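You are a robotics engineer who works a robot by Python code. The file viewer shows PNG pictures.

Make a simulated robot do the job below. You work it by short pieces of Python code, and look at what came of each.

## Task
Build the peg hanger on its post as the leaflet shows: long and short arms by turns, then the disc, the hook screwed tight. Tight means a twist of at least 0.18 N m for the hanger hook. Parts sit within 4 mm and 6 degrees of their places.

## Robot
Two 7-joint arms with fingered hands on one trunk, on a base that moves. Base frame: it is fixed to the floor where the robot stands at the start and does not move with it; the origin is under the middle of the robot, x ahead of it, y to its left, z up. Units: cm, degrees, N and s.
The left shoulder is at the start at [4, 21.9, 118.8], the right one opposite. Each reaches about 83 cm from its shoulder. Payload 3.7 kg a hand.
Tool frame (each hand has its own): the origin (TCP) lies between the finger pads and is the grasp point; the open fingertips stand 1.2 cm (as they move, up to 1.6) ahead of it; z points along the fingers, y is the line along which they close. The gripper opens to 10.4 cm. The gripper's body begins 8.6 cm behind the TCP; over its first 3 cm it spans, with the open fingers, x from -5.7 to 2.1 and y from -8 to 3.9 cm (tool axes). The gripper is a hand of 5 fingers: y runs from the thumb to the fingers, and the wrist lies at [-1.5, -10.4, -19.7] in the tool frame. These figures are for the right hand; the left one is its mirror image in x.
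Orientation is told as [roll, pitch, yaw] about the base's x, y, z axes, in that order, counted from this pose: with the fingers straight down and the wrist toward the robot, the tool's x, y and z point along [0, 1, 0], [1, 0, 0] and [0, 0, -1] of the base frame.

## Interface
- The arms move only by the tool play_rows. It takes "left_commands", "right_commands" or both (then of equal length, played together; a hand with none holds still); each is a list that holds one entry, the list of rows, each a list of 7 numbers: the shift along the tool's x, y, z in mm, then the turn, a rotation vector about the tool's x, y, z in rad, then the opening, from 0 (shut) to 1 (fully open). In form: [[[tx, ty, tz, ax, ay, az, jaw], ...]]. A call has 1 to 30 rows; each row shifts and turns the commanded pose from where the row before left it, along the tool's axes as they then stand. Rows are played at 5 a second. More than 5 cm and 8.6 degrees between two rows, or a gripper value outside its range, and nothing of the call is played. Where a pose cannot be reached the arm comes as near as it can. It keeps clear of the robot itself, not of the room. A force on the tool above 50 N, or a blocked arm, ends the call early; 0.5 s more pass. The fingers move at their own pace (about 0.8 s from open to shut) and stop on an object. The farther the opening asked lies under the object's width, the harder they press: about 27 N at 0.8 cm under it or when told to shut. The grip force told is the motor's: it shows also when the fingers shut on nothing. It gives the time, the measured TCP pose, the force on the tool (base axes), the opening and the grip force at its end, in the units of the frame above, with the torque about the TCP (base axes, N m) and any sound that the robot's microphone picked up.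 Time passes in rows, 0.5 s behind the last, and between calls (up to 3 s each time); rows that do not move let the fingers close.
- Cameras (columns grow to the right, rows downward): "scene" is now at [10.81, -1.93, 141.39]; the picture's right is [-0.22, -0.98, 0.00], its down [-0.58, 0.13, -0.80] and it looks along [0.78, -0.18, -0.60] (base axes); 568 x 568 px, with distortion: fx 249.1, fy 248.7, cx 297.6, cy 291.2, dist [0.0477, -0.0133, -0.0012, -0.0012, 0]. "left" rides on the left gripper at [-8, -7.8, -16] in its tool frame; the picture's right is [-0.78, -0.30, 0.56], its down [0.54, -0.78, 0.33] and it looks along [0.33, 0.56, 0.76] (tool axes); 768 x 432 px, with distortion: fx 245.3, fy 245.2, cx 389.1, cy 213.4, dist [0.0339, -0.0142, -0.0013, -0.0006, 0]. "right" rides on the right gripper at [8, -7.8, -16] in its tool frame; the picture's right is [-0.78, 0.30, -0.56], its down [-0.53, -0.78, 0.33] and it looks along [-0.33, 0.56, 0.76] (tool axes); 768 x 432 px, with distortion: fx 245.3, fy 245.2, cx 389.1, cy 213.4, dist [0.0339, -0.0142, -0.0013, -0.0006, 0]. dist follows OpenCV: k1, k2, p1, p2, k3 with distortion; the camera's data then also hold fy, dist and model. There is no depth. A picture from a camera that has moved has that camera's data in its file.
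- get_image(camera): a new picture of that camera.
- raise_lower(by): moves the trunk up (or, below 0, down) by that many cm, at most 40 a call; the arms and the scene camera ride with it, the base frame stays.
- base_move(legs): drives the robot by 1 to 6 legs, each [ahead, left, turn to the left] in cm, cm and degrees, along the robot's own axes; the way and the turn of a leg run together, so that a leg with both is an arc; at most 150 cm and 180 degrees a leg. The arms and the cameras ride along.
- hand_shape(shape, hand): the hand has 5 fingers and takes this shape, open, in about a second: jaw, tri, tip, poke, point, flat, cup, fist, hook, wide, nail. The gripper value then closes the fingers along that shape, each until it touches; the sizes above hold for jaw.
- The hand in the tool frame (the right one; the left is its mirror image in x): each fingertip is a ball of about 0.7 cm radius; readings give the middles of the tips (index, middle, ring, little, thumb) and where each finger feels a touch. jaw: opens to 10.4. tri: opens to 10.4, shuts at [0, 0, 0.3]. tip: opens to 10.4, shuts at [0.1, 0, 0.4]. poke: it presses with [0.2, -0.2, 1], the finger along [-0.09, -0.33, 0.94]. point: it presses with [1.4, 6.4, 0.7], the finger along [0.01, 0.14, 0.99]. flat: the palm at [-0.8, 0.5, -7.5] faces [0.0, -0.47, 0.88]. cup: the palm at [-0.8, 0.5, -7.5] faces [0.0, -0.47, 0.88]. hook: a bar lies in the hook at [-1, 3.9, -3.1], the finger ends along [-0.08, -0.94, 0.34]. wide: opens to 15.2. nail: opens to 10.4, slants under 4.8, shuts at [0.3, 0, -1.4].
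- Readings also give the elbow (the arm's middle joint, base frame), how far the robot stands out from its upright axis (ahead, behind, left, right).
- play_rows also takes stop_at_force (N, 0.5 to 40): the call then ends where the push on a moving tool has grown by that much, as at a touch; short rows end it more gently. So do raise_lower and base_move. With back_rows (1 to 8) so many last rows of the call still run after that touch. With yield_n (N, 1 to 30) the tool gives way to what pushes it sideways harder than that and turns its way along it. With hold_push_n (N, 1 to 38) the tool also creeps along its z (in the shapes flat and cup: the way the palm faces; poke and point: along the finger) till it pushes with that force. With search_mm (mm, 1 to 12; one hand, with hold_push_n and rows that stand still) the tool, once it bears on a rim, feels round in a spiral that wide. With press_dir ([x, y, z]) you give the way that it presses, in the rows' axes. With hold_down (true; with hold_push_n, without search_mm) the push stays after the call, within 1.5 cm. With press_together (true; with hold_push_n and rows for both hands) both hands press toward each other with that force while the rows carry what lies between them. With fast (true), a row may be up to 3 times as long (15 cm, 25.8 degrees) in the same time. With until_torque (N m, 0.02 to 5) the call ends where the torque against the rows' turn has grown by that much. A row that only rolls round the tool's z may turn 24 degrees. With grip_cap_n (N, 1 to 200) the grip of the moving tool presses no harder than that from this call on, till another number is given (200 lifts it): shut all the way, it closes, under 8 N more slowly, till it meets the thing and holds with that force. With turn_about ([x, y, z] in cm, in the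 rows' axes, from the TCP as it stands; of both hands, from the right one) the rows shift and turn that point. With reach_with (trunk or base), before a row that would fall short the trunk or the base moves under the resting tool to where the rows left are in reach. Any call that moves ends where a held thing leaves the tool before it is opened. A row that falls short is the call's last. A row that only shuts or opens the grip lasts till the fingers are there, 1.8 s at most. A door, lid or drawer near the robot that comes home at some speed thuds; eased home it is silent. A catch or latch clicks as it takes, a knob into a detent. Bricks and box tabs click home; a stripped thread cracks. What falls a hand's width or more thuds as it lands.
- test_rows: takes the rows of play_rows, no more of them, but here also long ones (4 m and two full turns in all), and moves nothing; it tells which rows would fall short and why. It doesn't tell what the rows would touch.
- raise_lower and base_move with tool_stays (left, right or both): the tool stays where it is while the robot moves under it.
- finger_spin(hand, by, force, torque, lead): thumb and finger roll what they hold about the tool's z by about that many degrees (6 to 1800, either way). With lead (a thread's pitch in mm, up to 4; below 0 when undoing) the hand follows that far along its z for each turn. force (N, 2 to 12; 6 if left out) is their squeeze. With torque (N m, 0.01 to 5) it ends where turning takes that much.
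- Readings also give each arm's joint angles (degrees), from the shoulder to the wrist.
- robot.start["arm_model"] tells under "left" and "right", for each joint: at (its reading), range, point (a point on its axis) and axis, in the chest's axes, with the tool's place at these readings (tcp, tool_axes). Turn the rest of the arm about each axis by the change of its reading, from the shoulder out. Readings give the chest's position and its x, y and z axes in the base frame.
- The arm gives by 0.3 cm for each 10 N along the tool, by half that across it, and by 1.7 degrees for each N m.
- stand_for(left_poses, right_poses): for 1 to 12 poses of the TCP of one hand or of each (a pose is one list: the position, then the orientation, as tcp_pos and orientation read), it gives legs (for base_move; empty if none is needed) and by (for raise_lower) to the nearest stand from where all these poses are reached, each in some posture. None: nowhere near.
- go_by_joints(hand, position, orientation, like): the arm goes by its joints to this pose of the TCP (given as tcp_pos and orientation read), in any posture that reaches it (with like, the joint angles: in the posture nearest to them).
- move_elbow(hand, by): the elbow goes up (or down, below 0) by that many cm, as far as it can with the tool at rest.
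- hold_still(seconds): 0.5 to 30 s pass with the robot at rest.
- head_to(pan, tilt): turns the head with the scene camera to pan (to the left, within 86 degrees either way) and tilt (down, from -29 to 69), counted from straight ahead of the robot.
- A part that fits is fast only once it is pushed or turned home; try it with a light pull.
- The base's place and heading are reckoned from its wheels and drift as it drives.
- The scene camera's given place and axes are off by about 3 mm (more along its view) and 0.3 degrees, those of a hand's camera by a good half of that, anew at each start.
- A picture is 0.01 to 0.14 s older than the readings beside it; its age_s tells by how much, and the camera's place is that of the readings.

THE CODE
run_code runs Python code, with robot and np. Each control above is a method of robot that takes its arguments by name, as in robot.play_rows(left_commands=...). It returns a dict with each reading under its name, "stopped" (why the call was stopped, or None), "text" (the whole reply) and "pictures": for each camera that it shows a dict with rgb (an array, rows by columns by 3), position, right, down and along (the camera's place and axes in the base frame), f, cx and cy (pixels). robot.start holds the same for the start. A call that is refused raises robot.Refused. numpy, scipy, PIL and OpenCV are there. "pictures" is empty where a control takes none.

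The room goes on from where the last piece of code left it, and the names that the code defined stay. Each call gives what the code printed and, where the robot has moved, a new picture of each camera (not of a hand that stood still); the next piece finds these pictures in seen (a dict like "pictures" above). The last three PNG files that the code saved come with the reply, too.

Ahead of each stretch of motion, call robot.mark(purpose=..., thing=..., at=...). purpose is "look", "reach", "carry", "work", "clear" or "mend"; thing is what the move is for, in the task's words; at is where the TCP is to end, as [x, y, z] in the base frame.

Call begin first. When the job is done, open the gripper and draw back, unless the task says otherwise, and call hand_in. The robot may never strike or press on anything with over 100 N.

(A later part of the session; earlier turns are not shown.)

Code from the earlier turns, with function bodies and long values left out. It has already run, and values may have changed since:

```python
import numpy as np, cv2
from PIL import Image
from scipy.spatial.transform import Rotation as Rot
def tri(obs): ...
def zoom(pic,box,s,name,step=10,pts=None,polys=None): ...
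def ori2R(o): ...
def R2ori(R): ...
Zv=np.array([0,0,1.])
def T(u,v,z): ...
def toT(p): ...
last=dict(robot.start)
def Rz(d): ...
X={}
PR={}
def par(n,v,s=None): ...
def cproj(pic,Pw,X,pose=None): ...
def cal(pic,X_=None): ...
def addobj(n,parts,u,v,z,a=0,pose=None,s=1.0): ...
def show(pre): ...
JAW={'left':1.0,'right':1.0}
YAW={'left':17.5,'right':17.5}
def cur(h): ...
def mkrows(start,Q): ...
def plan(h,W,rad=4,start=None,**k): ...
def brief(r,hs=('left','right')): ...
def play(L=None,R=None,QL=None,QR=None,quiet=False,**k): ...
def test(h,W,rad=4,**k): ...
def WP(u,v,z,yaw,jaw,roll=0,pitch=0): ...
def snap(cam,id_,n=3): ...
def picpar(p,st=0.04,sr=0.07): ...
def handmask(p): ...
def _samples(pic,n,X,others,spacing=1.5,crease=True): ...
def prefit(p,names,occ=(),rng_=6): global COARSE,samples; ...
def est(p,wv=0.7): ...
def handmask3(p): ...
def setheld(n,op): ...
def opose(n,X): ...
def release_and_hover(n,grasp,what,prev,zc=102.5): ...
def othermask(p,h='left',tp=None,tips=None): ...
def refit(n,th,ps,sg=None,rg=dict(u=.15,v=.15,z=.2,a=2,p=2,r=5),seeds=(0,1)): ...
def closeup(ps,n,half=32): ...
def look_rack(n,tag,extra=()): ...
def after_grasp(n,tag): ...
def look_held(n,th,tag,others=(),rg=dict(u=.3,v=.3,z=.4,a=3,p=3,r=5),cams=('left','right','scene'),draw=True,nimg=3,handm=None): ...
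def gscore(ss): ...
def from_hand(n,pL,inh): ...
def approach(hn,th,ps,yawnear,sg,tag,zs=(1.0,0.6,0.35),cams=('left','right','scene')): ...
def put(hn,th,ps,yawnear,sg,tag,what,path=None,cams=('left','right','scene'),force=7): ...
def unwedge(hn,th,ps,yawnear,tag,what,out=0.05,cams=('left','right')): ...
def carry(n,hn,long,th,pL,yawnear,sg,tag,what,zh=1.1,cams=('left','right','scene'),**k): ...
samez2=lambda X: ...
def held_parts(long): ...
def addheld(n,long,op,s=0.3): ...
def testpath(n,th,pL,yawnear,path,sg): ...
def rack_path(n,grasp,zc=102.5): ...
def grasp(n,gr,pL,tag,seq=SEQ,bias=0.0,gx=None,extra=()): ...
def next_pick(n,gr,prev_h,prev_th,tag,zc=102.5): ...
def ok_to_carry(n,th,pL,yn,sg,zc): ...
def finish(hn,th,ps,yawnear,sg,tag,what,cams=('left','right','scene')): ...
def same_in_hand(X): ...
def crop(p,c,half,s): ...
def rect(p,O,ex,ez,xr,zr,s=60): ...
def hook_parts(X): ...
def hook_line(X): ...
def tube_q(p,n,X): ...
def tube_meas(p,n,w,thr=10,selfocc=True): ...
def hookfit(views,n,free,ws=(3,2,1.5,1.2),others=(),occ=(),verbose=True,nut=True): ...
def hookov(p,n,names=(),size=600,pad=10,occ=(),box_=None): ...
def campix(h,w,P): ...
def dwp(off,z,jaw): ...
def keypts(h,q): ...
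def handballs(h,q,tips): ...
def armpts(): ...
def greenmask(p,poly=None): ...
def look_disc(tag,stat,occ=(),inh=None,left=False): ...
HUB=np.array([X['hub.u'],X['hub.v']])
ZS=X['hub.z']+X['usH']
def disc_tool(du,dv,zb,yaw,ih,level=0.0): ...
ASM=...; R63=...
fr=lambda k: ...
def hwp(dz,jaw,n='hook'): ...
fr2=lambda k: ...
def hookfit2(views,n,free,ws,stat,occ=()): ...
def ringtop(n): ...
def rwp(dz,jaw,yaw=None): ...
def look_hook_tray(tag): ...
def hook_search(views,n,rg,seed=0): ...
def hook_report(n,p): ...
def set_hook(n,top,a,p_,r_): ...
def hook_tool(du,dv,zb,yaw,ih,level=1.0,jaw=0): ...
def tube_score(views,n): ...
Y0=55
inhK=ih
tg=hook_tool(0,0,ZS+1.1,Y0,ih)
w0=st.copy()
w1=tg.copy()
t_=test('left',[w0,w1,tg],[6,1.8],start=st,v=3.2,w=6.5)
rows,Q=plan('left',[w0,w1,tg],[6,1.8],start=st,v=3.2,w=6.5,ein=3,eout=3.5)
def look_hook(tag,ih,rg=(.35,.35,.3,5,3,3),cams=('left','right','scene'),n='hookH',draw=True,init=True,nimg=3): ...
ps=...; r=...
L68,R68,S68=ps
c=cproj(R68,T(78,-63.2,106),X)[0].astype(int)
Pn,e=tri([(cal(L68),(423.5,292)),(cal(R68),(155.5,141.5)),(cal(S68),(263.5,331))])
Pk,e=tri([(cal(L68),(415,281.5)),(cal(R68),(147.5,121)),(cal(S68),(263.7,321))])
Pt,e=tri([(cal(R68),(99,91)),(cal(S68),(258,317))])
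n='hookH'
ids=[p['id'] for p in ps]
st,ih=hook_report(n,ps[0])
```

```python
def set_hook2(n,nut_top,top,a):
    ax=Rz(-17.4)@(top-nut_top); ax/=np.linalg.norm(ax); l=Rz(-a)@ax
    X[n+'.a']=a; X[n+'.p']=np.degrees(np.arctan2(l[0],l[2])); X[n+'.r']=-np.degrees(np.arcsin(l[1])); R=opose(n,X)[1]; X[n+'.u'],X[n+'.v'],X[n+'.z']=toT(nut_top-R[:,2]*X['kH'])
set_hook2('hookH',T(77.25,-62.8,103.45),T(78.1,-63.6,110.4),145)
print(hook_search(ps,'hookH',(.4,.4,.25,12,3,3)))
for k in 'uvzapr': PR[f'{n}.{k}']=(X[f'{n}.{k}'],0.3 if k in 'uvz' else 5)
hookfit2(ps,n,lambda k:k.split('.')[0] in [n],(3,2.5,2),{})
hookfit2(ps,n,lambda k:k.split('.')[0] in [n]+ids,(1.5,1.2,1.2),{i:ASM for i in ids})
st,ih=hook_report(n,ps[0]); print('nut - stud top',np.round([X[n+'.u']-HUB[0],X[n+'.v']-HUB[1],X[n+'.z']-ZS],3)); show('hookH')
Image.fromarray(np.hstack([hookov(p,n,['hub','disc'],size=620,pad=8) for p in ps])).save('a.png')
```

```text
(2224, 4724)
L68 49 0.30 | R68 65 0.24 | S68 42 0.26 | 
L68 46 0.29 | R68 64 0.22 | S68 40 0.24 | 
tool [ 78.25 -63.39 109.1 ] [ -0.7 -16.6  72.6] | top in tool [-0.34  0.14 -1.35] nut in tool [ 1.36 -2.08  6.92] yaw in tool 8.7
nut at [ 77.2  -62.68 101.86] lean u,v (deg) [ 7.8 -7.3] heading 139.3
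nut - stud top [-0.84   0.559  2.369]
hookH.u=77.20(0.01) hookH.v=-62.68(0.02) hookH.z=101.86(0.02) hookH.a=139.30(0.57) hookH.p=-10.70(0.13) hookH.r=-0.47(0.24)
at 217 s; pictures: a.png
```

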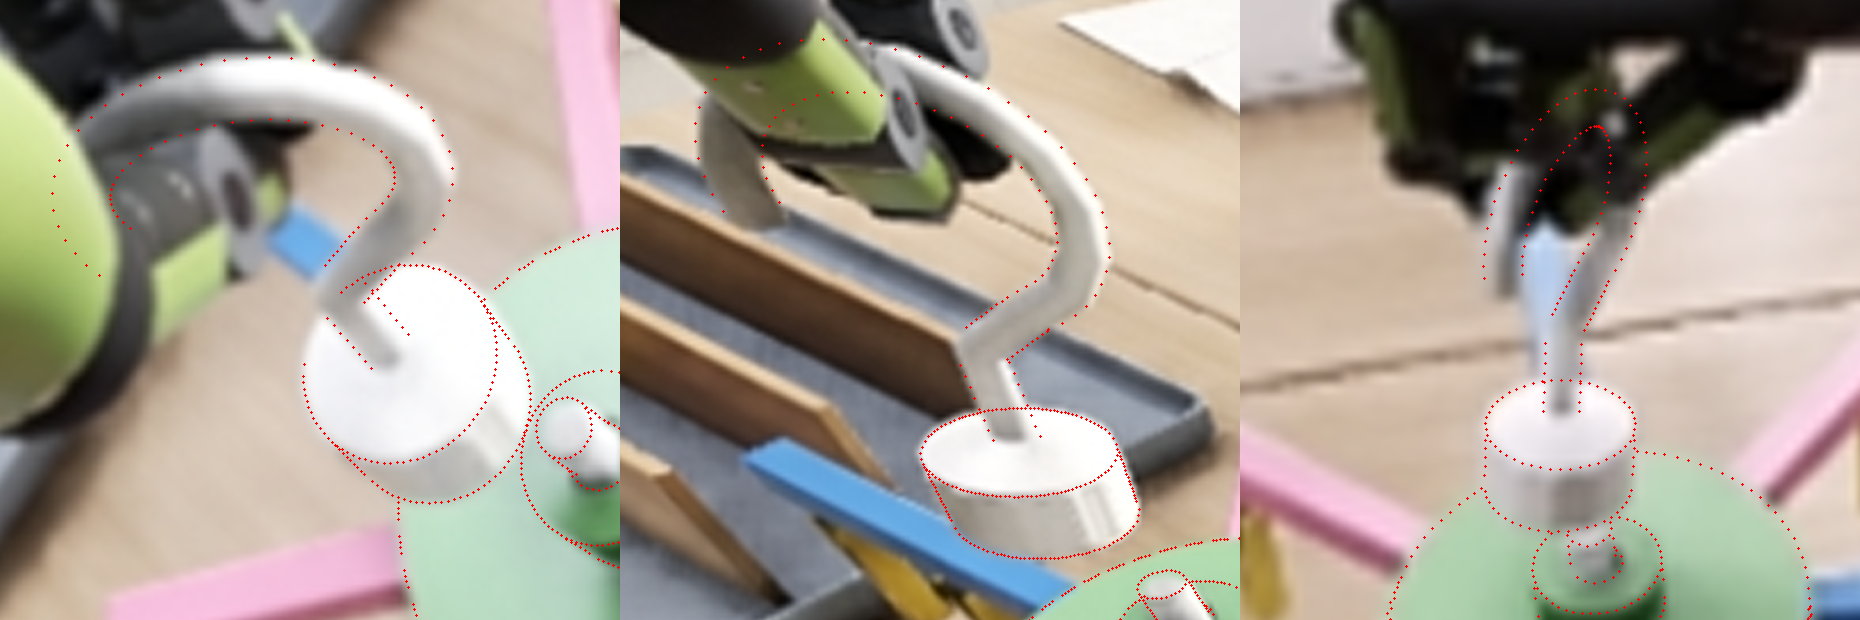

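```python
def hook_tool2(du,dv,zb,st,ih,level=1.0,jaw=0):
    R=ori2R(st[3:6]); ax=R@ih[1][:,2]; rv=np.cross(ax,Zv); sn=np.linalg.norm(rv); rv=rv/(sn+1e-9)*np.arcsin(sn)*level
    R=Rot.from_rotvec(rv).as_matrix()@R; o=R2ori(R); o[2]+=360*np.round((st[5]-o[2])/360)
    return np.r_[T(HUB[0]+du,HUB[1]+dv,zb)-R@ih[0],o,jaw]
d0=np.array([X['hookH.u']-HUB[0],X['hookH.v']-HUB[1],X['hookH.z']-ZS])
fs=[0.08,0.28,0.52,0.75,0.92,1.0]
Q=np.array([hook_tool2(d0[0]*(1-f),d0[1]*(1-f),ZS+d0[2]+(0.75-d0[2])*f,st,ih,f*0.92) for f in fs]); print(Q[-1].round(1))
t_=robot.test_rows(left_commands=[mkrows(st,np.vstack([Q,hook_tool2(0,0,ZS-1.5,st,ih,0.92)]))]); print(t_['text'][:200])
if 'every row' in t_['text']:
    r=play(L=mkrows(st,Q),QL=Q); inhK=ih
    ps,st,ih=look_hook('69',inhK,rg=(.3,.3,.25,8,5,4))
```

```text
[ 93.5 -36.8 107.6 -10.8 -14.9  75.3   0. ]
every row is in reach
left fingertips at the last pose, as now bent (base frame): [[94.3, -36.8, 105.3], [92.6, -36.3, 105.1], [89.2, -38.0, 111.0], [87.9, -37.8, 111.2], [93.2, -37.2, 105.2]]
t 218.0 stopped: None
left T [ 77.97 -63.15 107.74] ori [-10.8, -15.3, 75.2] F [0.4, 0.5, -0.6] M [-0.02, 0.0, 0.02] w 0.15 g 11.2 q [110.3, -9.6, -102.9, 81.9, 73.3, -114.5, 142.6]
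  > left joints allow a turn about the tool's z of: [260.0, -40.0]
(3780, 4559) L69 49 0.41 | R69 48 0.27 | S69 5 0.15 | 
tool [ 78.2  -63.05 107.74] [-10.9 -15.1  75.3] | top in tool [-0.45  0.26 -1.28] nut in tool [ 1.46 -2.19  6.88] yaw in tool 15.9
nut at [ 77.94 -63.22 100.38] lean u,v (deg) [ 2.5 -0.2] heading 132.1
nut - stud top [-0.101  0.02   0.887]
at 218 s; pictures: scene, left, a.png
```

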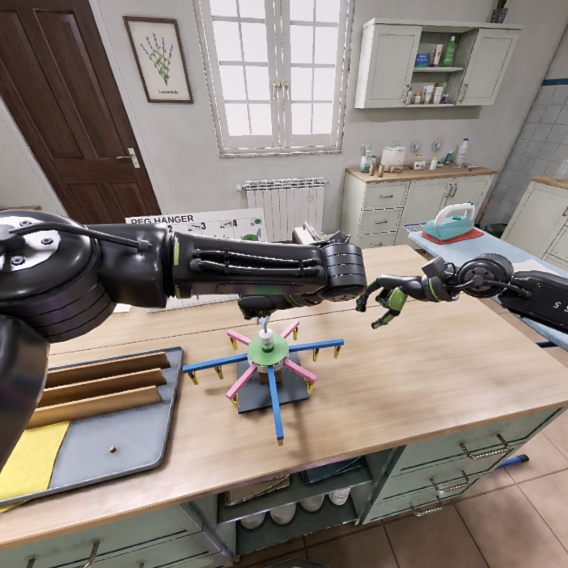

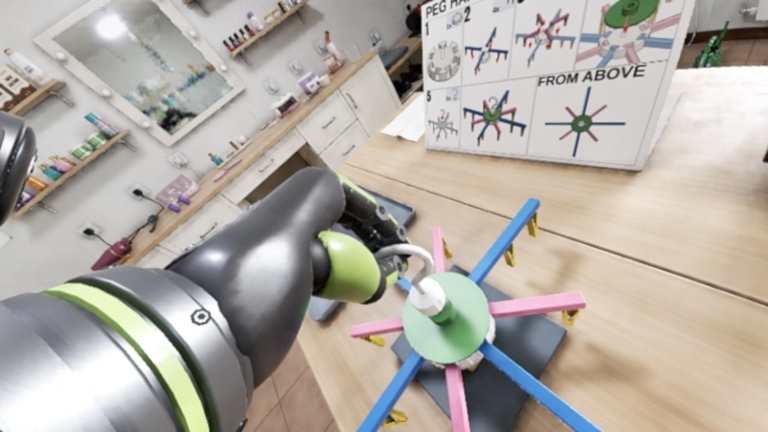

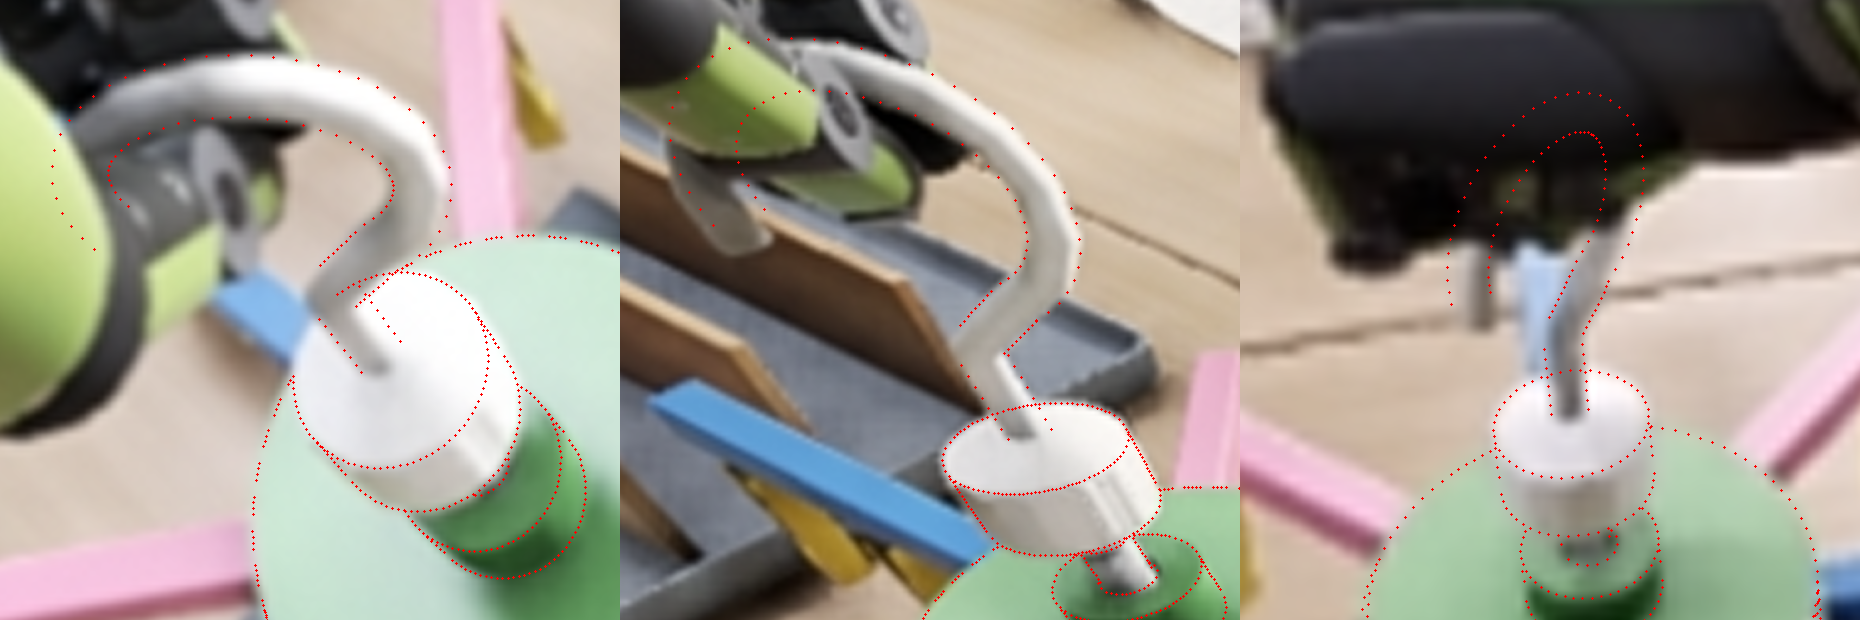

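```python
n='hookH'; ids=[p['id'] for p in ps]; ps[2]['usemask']=False
X['hookH.a']=140; PR['hookH.a']=(140,1.0)
hookfit2(ps,n,lambda k:k.split('.')[0] in [n]+ids,(1.5,1.2,1.2),{i:ASM for i in ids})
st,ih=hook_report(n,ps[0]); d0=np.array([X['hookH.u']-HUB[0],X['hookH.v']-HUB[1],X['hookH.z']-ZS]); print(d0.round(3))
Q=np.array([hook_tool2(d0[0]*(1-f),d0[1]*(1-f),ZS+d0[2]+(0.3-d0[2])*g,st,ih,0) for f,g in ((0.6,0.4),(1,0.85),(1,1))])
r=play(L=mkrows(st,Q),QL=Q); inhK=ih
ps,st,ih=look_hook('70',inhK,rg=None)
```

```text
L69 48 0.44 | R69 53 0.17 | S69 58 0.51 | 
tool [ 78.21 -63.06 107.75] [-10.9 -15.1  75.2] | top in tool [-0.35  0.16 -1.29] nut in tool [ 1.47 -2.17  6.93] yaw in tool 8.7
nut at [ 77.96 -63.2  100.34] lean u,v (deg) [ 1.6 -0.6] heading 139.4
[-0.084  0.039  0.853]
t 218.8 stopped: None
left T [ 78.07 -63.15 107.06] ori [-10.7, -15.2, 75.3] F [-0.2, 0.1, 0.5] M [0.02, 0.0, 0.02] w 0.15 g 11.0 q [109.7, -9.9, -103.2, 81.8, 73.0, -114.3, 142.9]
  > left joints allow a turn about the tool's z of: [260.0, -40.0]
L70 49 0.32 | R70 49 0.17 | S70 1 0.55 | 
tool [ 78.22 -63.13 107.18] [-10.9 -15.1  75.2] | top in tool [-0.36  0.15 -1.33] nut in tool [ 1.51 -2.16  6.88] yaw in tool 10.3
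nut at [ 77.93 -63.24  99.82] lean u,v (deg) [ 1.8 -0.9] heading 137.8
nut - stud top [-0.111 -0.001  0.328]
at 219 s; pictures: scene, left, a.png
```

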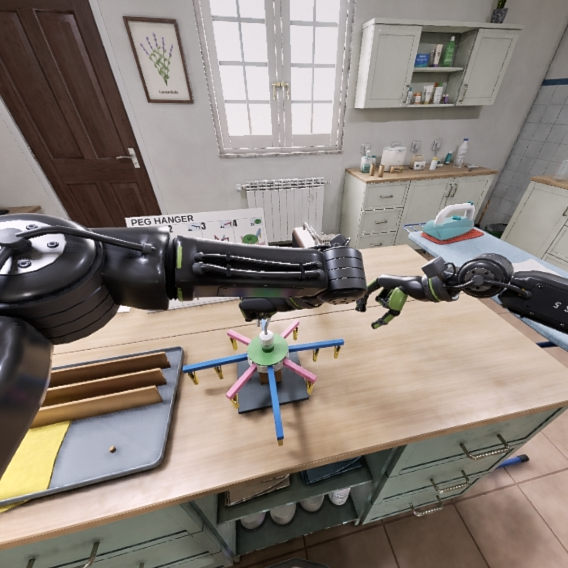

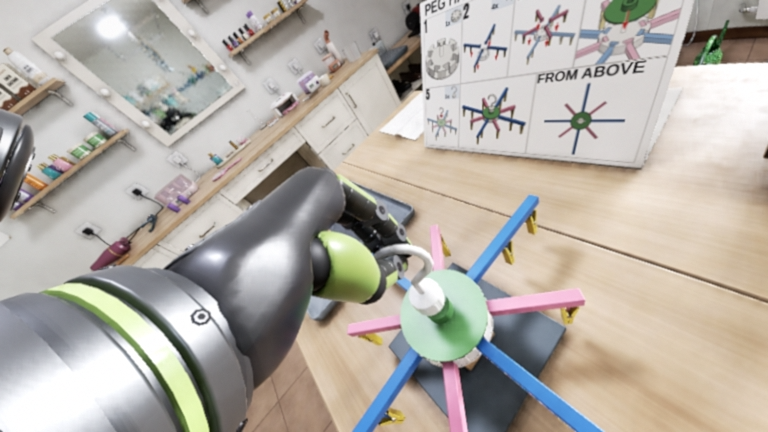

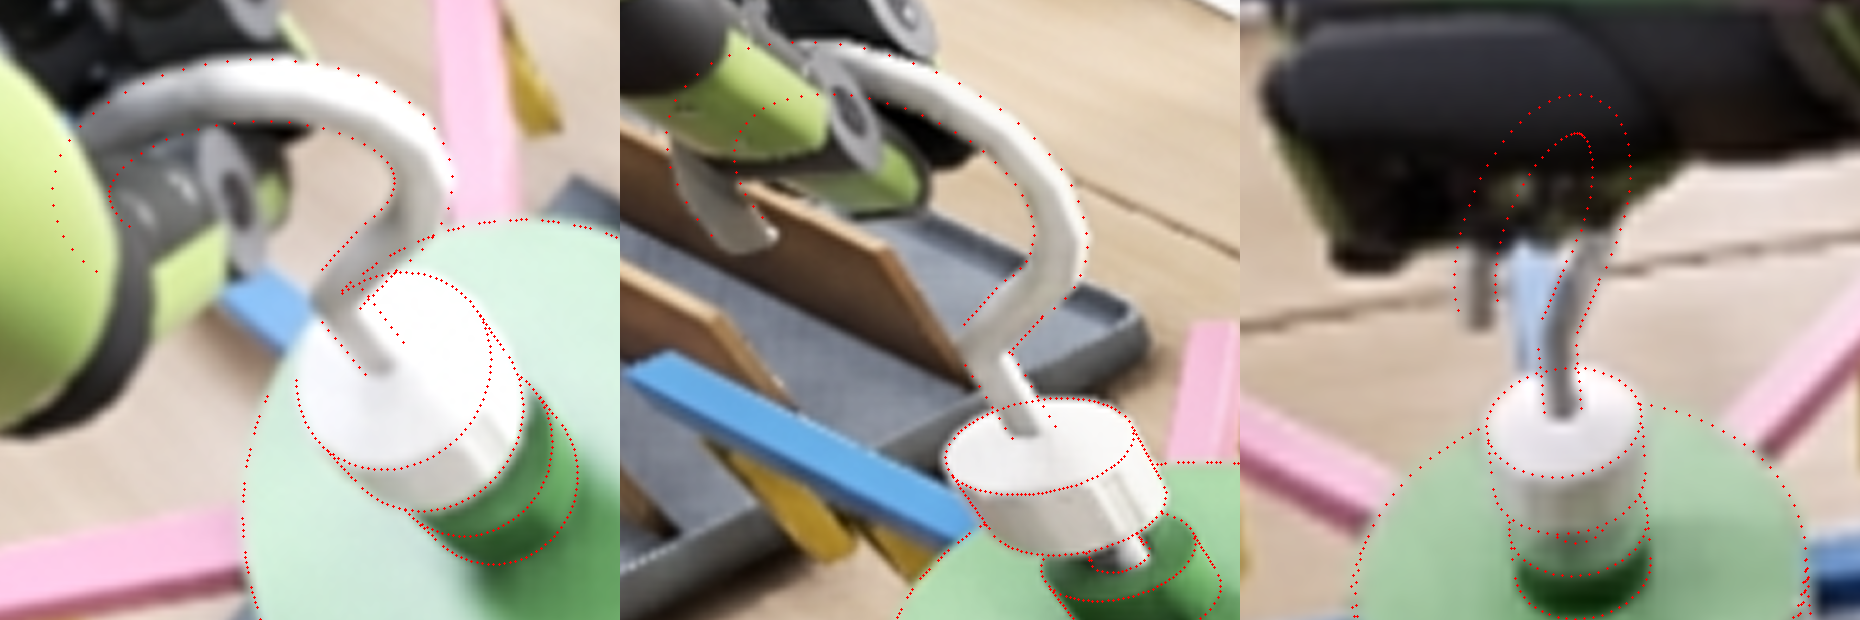

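```python
d0=np.array([X['hookH.u']-HUB[0],X['hookH.v']-HUB[1],X['hookH.z']-ZS])
Q=np.array([hook_tool2(du,0,ZS+z,st,ih,0) for du,z in ((0.02,0.26),(0.03,0.15),(0.02,0.02),(0.01,-0.13),(0.01,-0.28),(0.01,-0.4))])
r=play(L=mkrows(st,Q),QL=Q,stop_at_force=3); inhK=ih
ps,st,ih=look_hook('71',inhK,rg=(.3,.3,.3,4,3,3))
```

```text
t 220.3 stopped: None
left T [ 78.16 -63.1  106.32] ori [-10.7, -15.2, 75.3] F [0.1, 0.0, 0.0] M [0.04, -0.03, 0.02] w 0.15 g 10.8 q [108.9, -9.9, -103.7, 81.9, 72.5, -114.0, 143.4]
  > left joints allow a turn about the tool's z of: [270.0, -40.0]
(4356, 4569) L71 49 0.30 | R71 51 0.18 | S71 2 0.43 | 
tool [ 78.3  -63.07 106.46] [-10.9 -15.1  75.3] | top in tool [-0.36  0.17 -1.3 ] nut in tool [ 1.5  -2.18  6.9 ] yaw in tool 11.0
nut at [ 78.01 -63.21  99.07] lean u,v (deg) [ 1.9 -0.5] heading 137.1
nut - stud top [-0.032  0.032 -0.416]
at 220 s; pictures: scene, left, a.png
```

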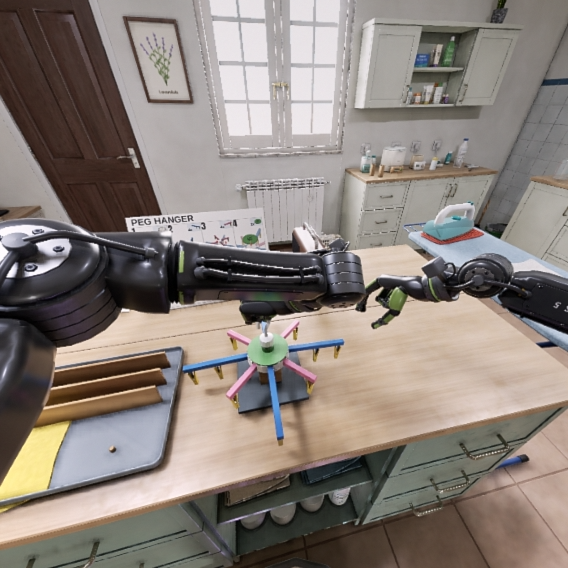

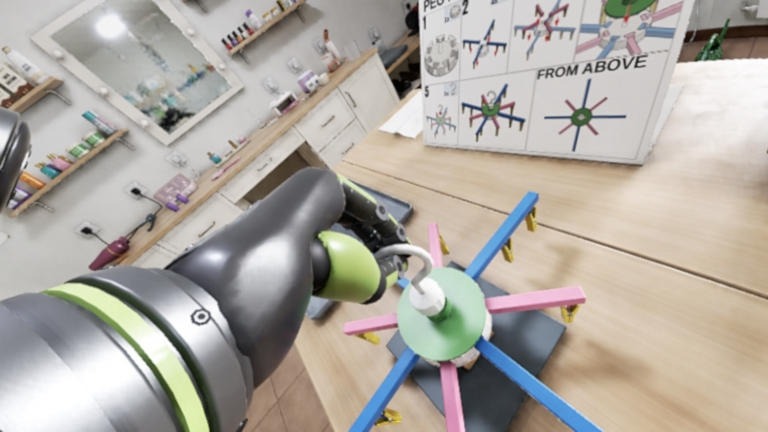

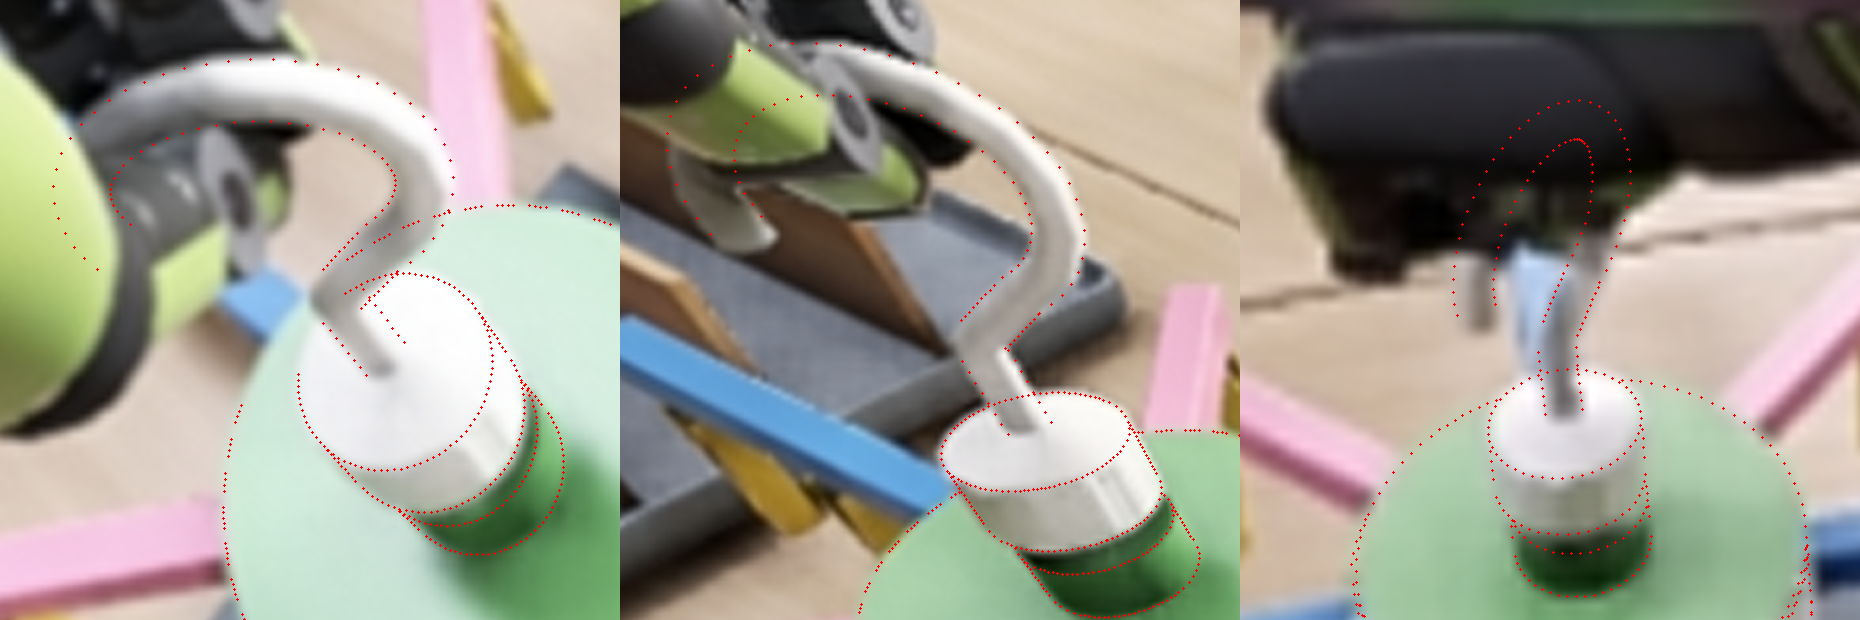

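```python
Q=np.array([st+np.r_[T(du,dv,dz)-T(0,0,0),0,0,0,0] for du,dv,dz in ((-0.03,0.01,-0.12),(-0.1,0.02,-0.3),(-0.16,0.04,-0.45),(-0.18,0.04,-0.52))])
r=play(L=mkrows(st,Q),QL=Q,stop_at_force=3); inhK=ih
ps,st,ih=look_hook('72',inhK,rg=(.4,.4,.55,5,3,3))
```

```text
t 221.4 stopped: stopped in row 3 (left hand): the held thing left the tool; the commanded pose is now the measured one
left T [ 78.1  -63.09 106.1 ] ori [-10.7, -15.2, 75.3] F [0.5, -0.7, 0.1] M [0.02, 0.0, -0.03] w 0.15 g 10.9 q [108.7, -9.9, -103.8, 82.1, 72.4, -113.9, 143.7]
  > left joints allow a turn about the tool's z of: [270.0, -40.0]
  > stopped in row 3 (left hand): the held thing left the tool; the commanded pose is now the measured one
(3545, 4587) L72 46 0.20 | R72 53 0.19 | S72 4 0.34 | 
tool [ 78.25 -63.07 106.21] [-10.8 -15.1  75.3] | top in tool [-0.23  0.14 -1.46] nut in tool [ 1.4  -2.12  6.82] yaw in tool 11.7
nut at [ 78.04 -63.22  98.94] lean u,v (deg) [ 0.2 -0.3] heading 136.0
nut - stud top [ 0.     0.02  -0.548]
at 221 s; pictures: scene, a.png
```

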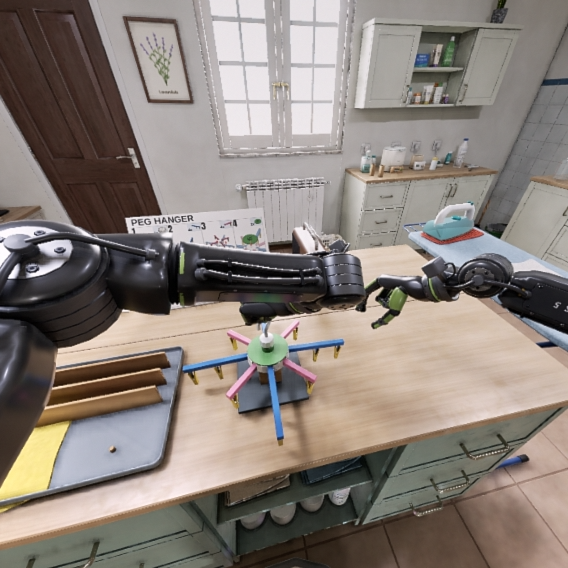

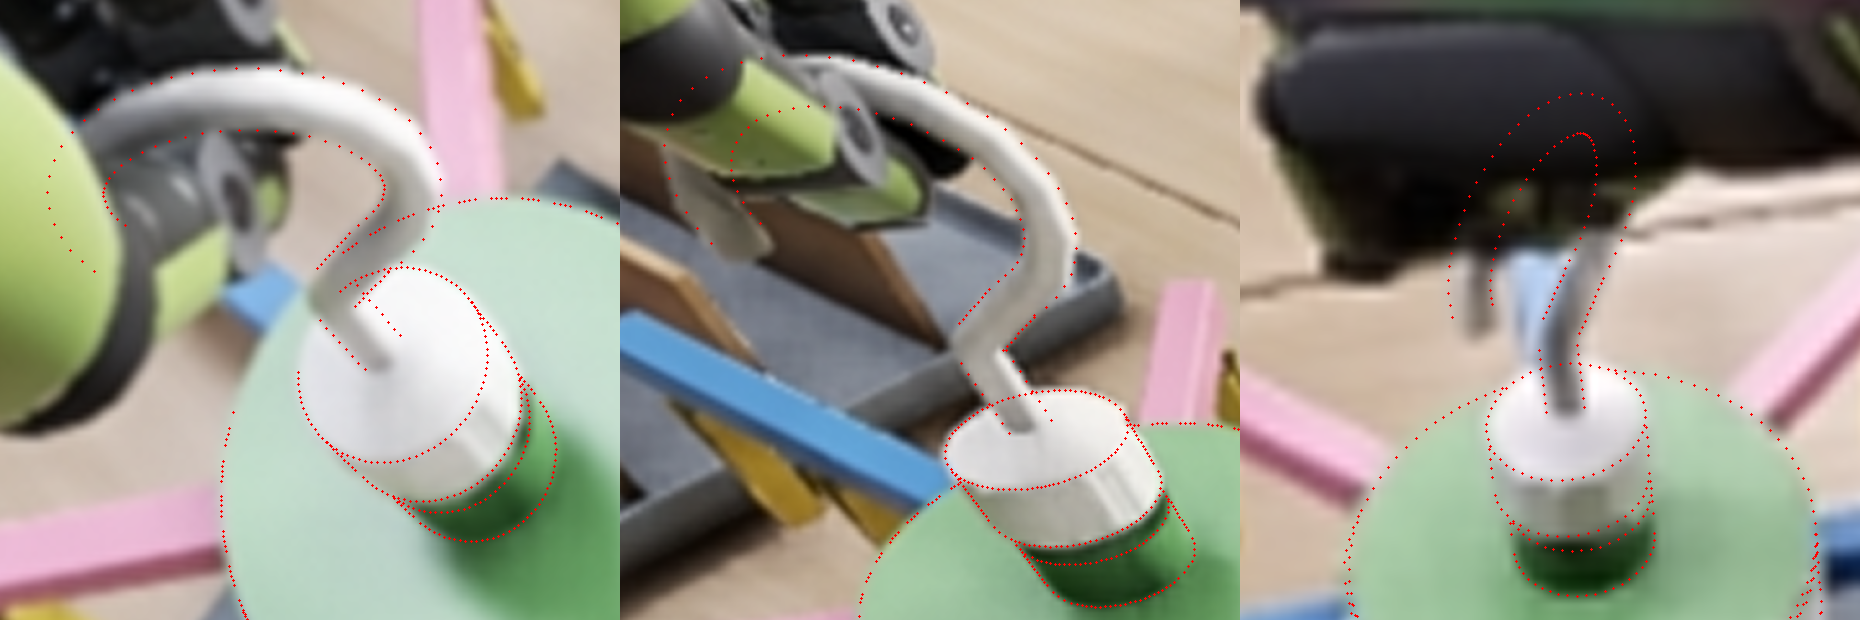

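```python
n='hookH'
addobj('hookS',hook_parts,HUB[0],HUB[1],X['hookH.z'],137.5,s=0.05); par('hookS.p',0,0.7); par('hookS.r',0,0.7)
LH=X['kzc']+X['kRr']
def gwp(dz,yaw,jaw): return WP(HUB[0],HUB[1],X['hookS.z']+LH+dz,yaw,jaw)
from scipy.spatial.transform import Slerp
top=ringtop('hookS'); R0=ori2R(st[3:6]); tg=gwp(0.22,47.5,0.2); R1_=ori2R(tg[3:6]); a0=R0.T@(top-st[:3]); a1=R1_.T@(top-tg[:3])
sl=Slerp([0,1],Rot.from_matrix([R0,R1_])); Q=[]
for f in (0.12,0.38,0.66,0.89,1.0):
    R=sl(f).as_matrix(); Q.append(np.r_[top-R@(a0+(a1-a0)*f),R2ori(R),0.2])
Q=np.array(Q); print(Q.round(1))
def rollrows(total,jaw,dz=0.0,vmax=15,ein=2.0,eout=2.0):
    for n_ in range(1,40):
        k=np.arange(n_)+0.5; sp=np.minimum(1,np.minimum(k/ein,(n_-k)/eout))
        if sp.sum()*vmax>=abs(total): break
    sp=sp/sp.sum(); return [[0,0,float(dz*10*s),0,0,float(np.radians(total)*s),jaw] for s in sp]
rows=mkrows(st,Q); print(robot.test_rows(left_commands=[rows+rollrows(180,0,0.15)])['text'][:200])
robot.mark(purpose='reach',thing='hook',at=tg[:3].round(1).tolist())
r=play(L=[[0,0,0,0,0,0,0.2]]+rows,QL=Q,stop_at_force=4)
def look_on(tag,a=None,rg=(.05,.05,.15,6,1,1),cams=('left','right','scene'),draw=True):
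    if a is not None: X['hookS.a']=a
    ps=[]; n='hookS'
    for c in cams:
        p=snap(c,c[0].upper()+tag,3); picpar(p,0.1,0.12)
        if c=='left': (handmask3 if last['left_grip_width']<1.0 else handmask)(p)
        else:
            othermask(p)
            if c=='right': p['mask']=(cv2.erode(p['mask'].astype(np.uint8),np.ones((3,3),np.uint8))>0)|R63['mask']
        if sum(len(_samples(p,m,X,ASM)['I']) for m in ASM)<300: continue
        prefit(p,ASM,[n],4); ps.append(p)
    if rg: print(hook_search(ps,n,rg),end=' ')
    for k,m,s in (('u',HUB[0],.05),('v',HUB[1],.05),('z',X[n+'.z'],.3),('a',X[n+'.a'],5),('p',0,1),('r',0,1)): PR[f'{n}.{k}']=(m,s)
    ids=[p['id'] for p in ps]; hookfit2(ps,n,lambda k:k.split('.')[0] in [n]+ids,(1.5,1.2,1.2),{i:ASM for i in ids})
    st,ih=hook_report(n,ps[0]); print('gap nut-boss',round(X[n+'.z']-X['disc.z']-X['dH'],3),'pic turn',[round(X[i+'.rz'],2) for i in ids])
    if draw: Image.fromarray(np.hstack([hookov(p,n,['disc'],size=620,pad=8) for p in ps])).save('a.png')
    return ps,st
ps,st=look_on('73')
```

```text
[[ 93.5 -36.8 106.4  -9.4 -13.4  73.8   0.2]
 [ 93.4 -36.9 106.8  -6.3  -9.6  70.9   0.2]
 [ 93.3 -37.  107.3  -3.3  -5.3  68.1   0.2]
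 [ 93.4 -37.  107.7  -1.   -1.7  65.9   0.2]
 [ 93.4 -37.  107.9   0.    0.   64.9   0.2]]
every row is in reach
left fingertips at the last pose, as now bent (base frame): [[92.4, -37.2, 107.4], [93.9, -37.9, 107.5], [95.7, -37.8, 114.3], [96.9, -38.2, 114.8], [93.4, -36.9, 107.6]]
t 223.7 stopped: None
left T [ 77.92 -63.23 107.81] ori [0.2, -0.1, 65.0] F [0.6, -0.8, 0.6] M [-0.03, 0.02, -0.02] w 2.07 g 0.0 q [107.7, -3.9, -94.8, 77.8, 78.3, -110.4, 123.4]
  > left joints allow a turn about the tool's z of: [200.0, -40.0]
(4944, 5123) L73 41 0.37 | R73 77 0.17 | S73 68 0.24 | 
tool [ 78.03 -63.2  107.84] [ 0.2 -0.  65. ] | top in tool [-0.08 -0.08  0.15] nut in tool [-0.06 -0.03  8.88] yaw in tool 0.3
nut at [ 78.04 -63.24  98.96] lean u,v (deg) [ 0.1 -0.5] heading 137.4
gap nut-boss 0.552 pic turn [np.float64(-0.04), np.float64(0.05), np.float64(-0.04)]
at 224 s; pictures: scene, left, a.png
```

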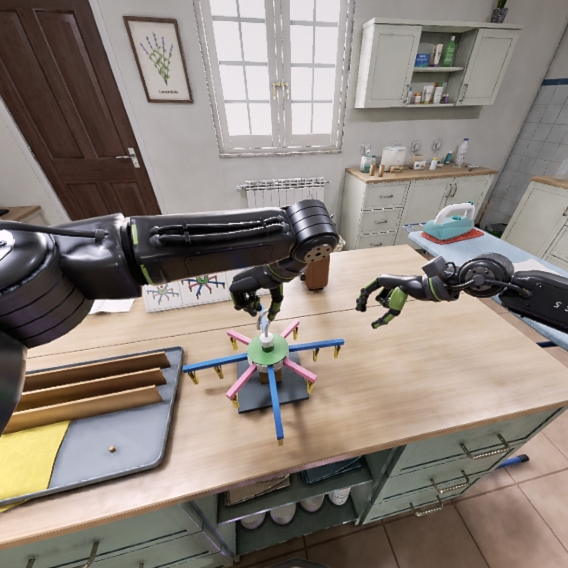

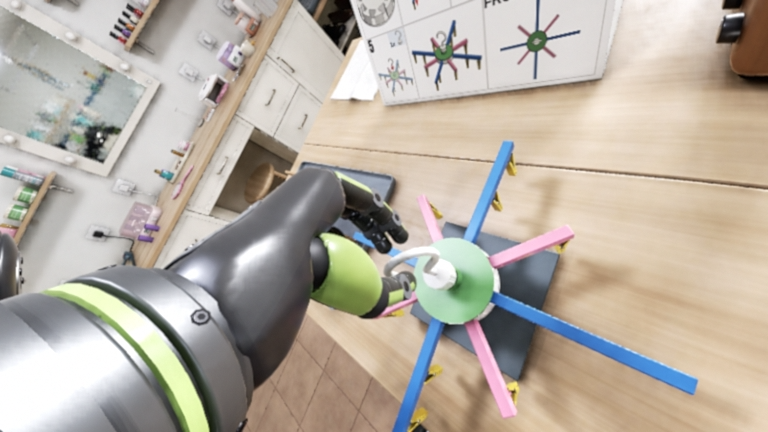

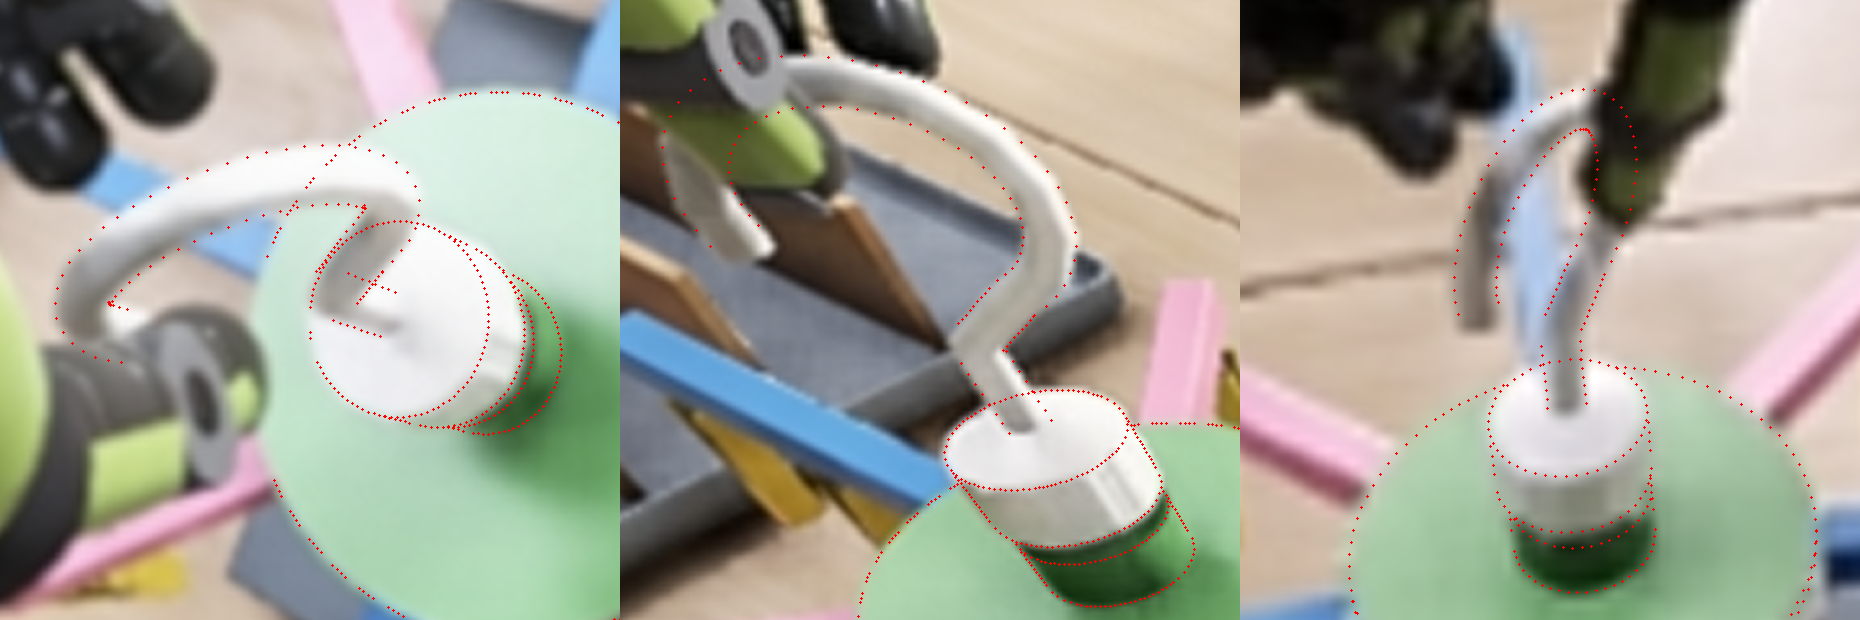

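```python
robot.mark(purpose='work',thing='hook',at=gwp(0,0,0)[:3].round(1).tolist())
r=play(L=[[-0.4,-0.4,-1.4,0,0,0,0.2],[0,0,0,0,0,0,0.0]],grip_cap_n=6)
y_=YAW['left']
rows=rollrows(180,0,0.22,vmax=14,ein=2.5,eout=2.5); print(len(rows))
r=play(L=rows,until_torque=0.12,quiet=True); YAW['left']=y_-(180 if not r['stopped'] else 90); brief(r,['left'])
turned=y_-cur('left')[5]; print('turned',turned, last['left_fingertips'])
ps,st=look_on('74',a=137.4-turned,rg=(.05,.05,.25,12,1.5,1.5))
```

```text
t 225.4 stopped: None
left T [ 77.88 -63.29 108.02] ori [0.2, -0.2, 65.0] F [0.8, -0.4, 0.8] M [-0.03, -0.05, 0.01] w 0.11 g 6.3 q [107.9, -4.1, -94.7, 77.6, 78.3, -110.5, 123.3]
  > left_touch: [[-0.8, 0.34, 0.44], [0.82, 0.45, 0.46], -, -, [0.03, -0.41, 0.45]]
  > left joints allow a turn about the tool's z of: [200.0, -40.0]
16
t 229.1 stopped: None
left T [ 77.88 -63.49 107.93] ori [-0.1, 0.1, -115.2] F [0.6, 1.1, 2.4] M [-0.03, 0.0, 0.04] w 0.02 g 6.3 q [93.7, 2.7, -74.9, 49.0, 120.0, -99.0, -78.8]
  > left_touch: [[-0.87, 0.41, 0.58], [0.74, 0.21, 0.47], -, -, [-0.02, -0.39, 0.37]]
  > left joints allow a turn about the tool's z of: [20.0, -220.0]
turned 180.2 [[-0.91, 0.9, 0.55], [0.82, 0.83, 0.38], [2.5, -0.4, -6.58], [3.71, -0.48, -7.04], [-0.05, -0.88, 0.28]]
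(4123, 5273) L74 45 0.19 | R74 71 0.13 | S74 28 0.31 | 
tool [ 77.94 -63.29 107.93] [  -0.     0.2 -114.9] | top in tool [ 0.05 -0.06  0.32] nut in tool [ 0.05 -0.07  9.06] yaw in tool -5.1
nut at [ 78.05 -63.24  98.87] lean u,v (deg) [-0.2 -0.2] heading -37.2
gap nut-boss 0.471 pic turn [np.float64(0.2), np.float64(0.18), np.float64(0.1)]
at 229 s; pictures: scene, left, a.png
```

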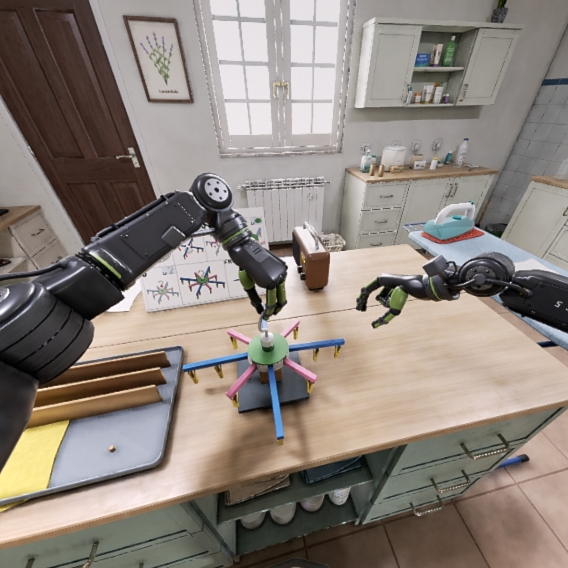

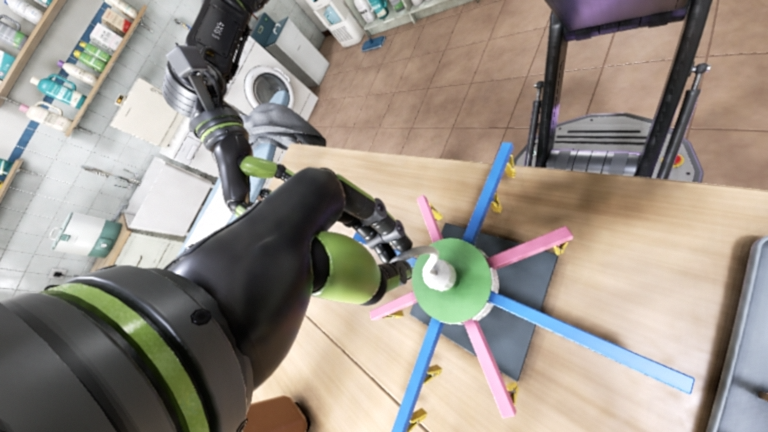

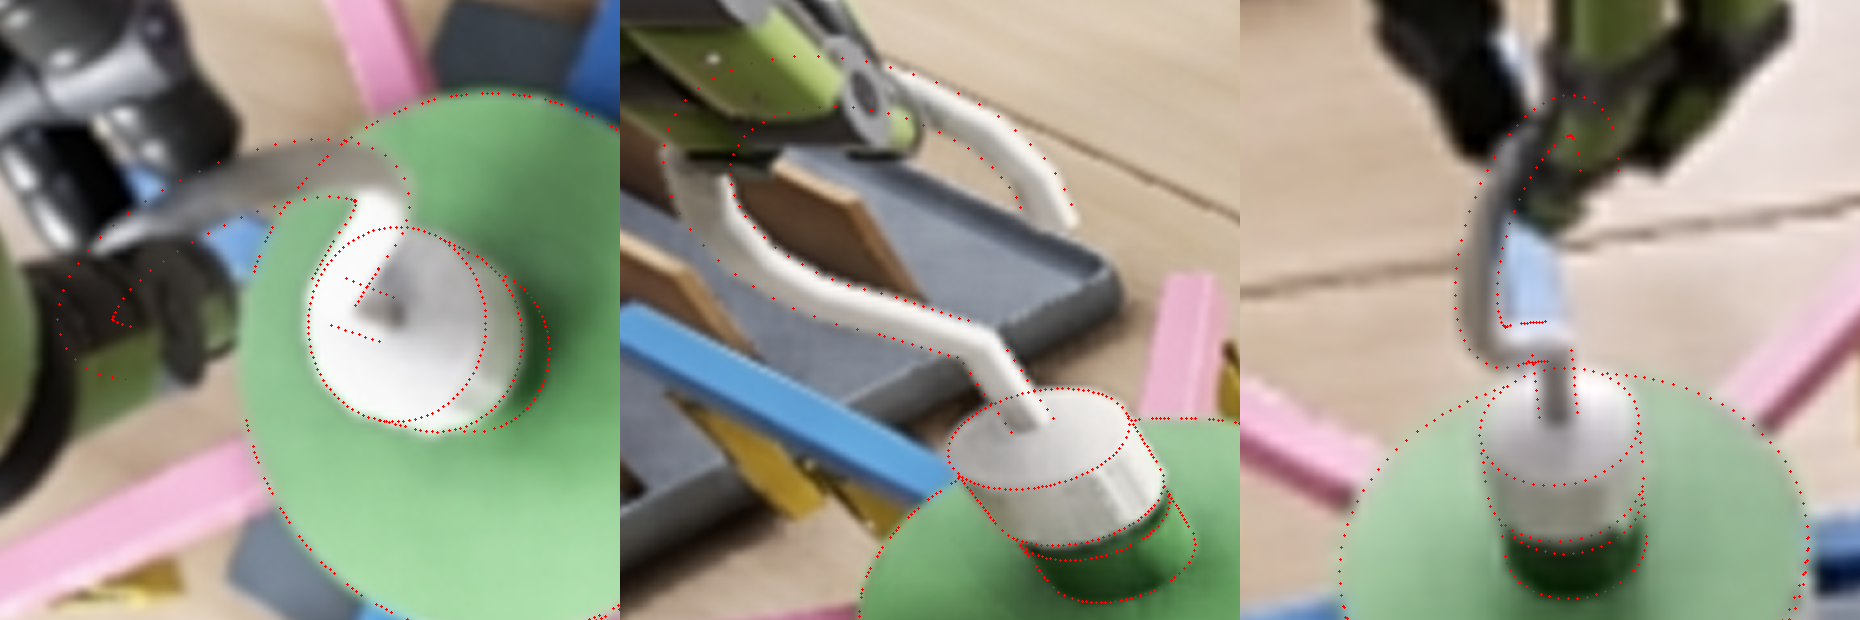

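```python
GAPS=[0.552,0.471]
def stroke(tag,dzb=0.0,dz=0.1,back=180,fwd=180,cap=6,tq=0.12,look=True):
    y0=cur('left')[5]
    rb=rollrows(-back,0.5,dzb,vmax=21,ein=2,eout=2); rb[-1][6]=0.25
    r=play(L=[[0,0,0,0,0,0,0.5]]+rb+[[0,0,0,0,0,0,0.0]],grip_cap_n=cap,quiet=True); YAW['left']=y0+back; brief(r,['left'])
    if r['stopped']: return r
    y1=cur('left')[5]; a_=X['hookS.a']
    r=play(L=rollrows(fwd,0,dz,vmax=15,ein=2.5,eout=2.5),until_torque=tq,quiet=True); YAW['left']=y1-(fwd if not r['stopped'] else fwd/2); brief(r,['left'])
    turned=y1-cur('left')[5]; print('turned',round(turned,1))
    if look:
        global ps,st
        X['hookS.z']-=0.09*turned/180
        ps,st=look_on(tag,a=a_-turned+(8 if r['stopped'] else 0),rg=(.05,.05,.15,20 if r['stopped'] else 10,1,1)); GAPS.append(round(X['hookS.z']-X['disc.z']-X['dH'],3)); print(GAPS)
    return r
robot.mark(purpose='work',thing='hook',at=gwp(0.2,0,0)[:3].round(1).tolist())
r=stroke('75')
```

```text
t 234.8 stopped: None
left T [ 77.91 -63.42 107.86] ori [0.1, -0.3, 65.0] F [0.8, 0.5, 1.2] M [-0.02, -0.03, 0.03] w 0.37 g 5.9 q [110.7, -4.5, -98.5, 77.6, 82.1, -107.2, 123.9]
  > left_touch: [[-0.9, 0.29, 0.55], [0.81, 0.15, 0.47], -, -, [0.03, -0.53, 0.33]]
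  > left joints allow a turn about the tool's z of: [200.0, -40.0]
t 238.3 stopped: None
left T [ 77.81 -63.31 107.7 ] ori [-0.4, 0.1, -115.3] F [-1.7, -1.1, 3.1] M [-0.05, 0.03, 0.04] w 0.3 g 6.3 q [92.9, 2.8, -74.5, 49.1, 119.3, -99.1, -79.1]
  > left_touch: [[-0.9, 0.34, 0.48], [0.72, 0.1, 0.32], -, -, [-0.01, -0.43, 0.3]]
  > left joints allow a turn about the tool's z of: [20.0, -220.0]
turned 180.3
(4350, 4680) L75 41 0.35 | R75 70 0.19 | S75 49 0.19 | 
tool [ 77.88 -63.26 107.75] [  -0.3    0.4 -114.8] | top in tool [ 0.09 -0.17  0.25] nut in tool [ 0.16 -0.08  8.98] yaw in tool 172.0
nut at [ 78.06 -63.22  98.77] lean u,v (deg) [0.1 0.2] heading -214.2
gap nut-boss 0.366 pic turn [np.float64(0.38), np.float64(0.51), np.float64(0.16)]
[0.552, 0.471, np.float64(0.366)]
at 238 s; pictures: scene, a.png
```

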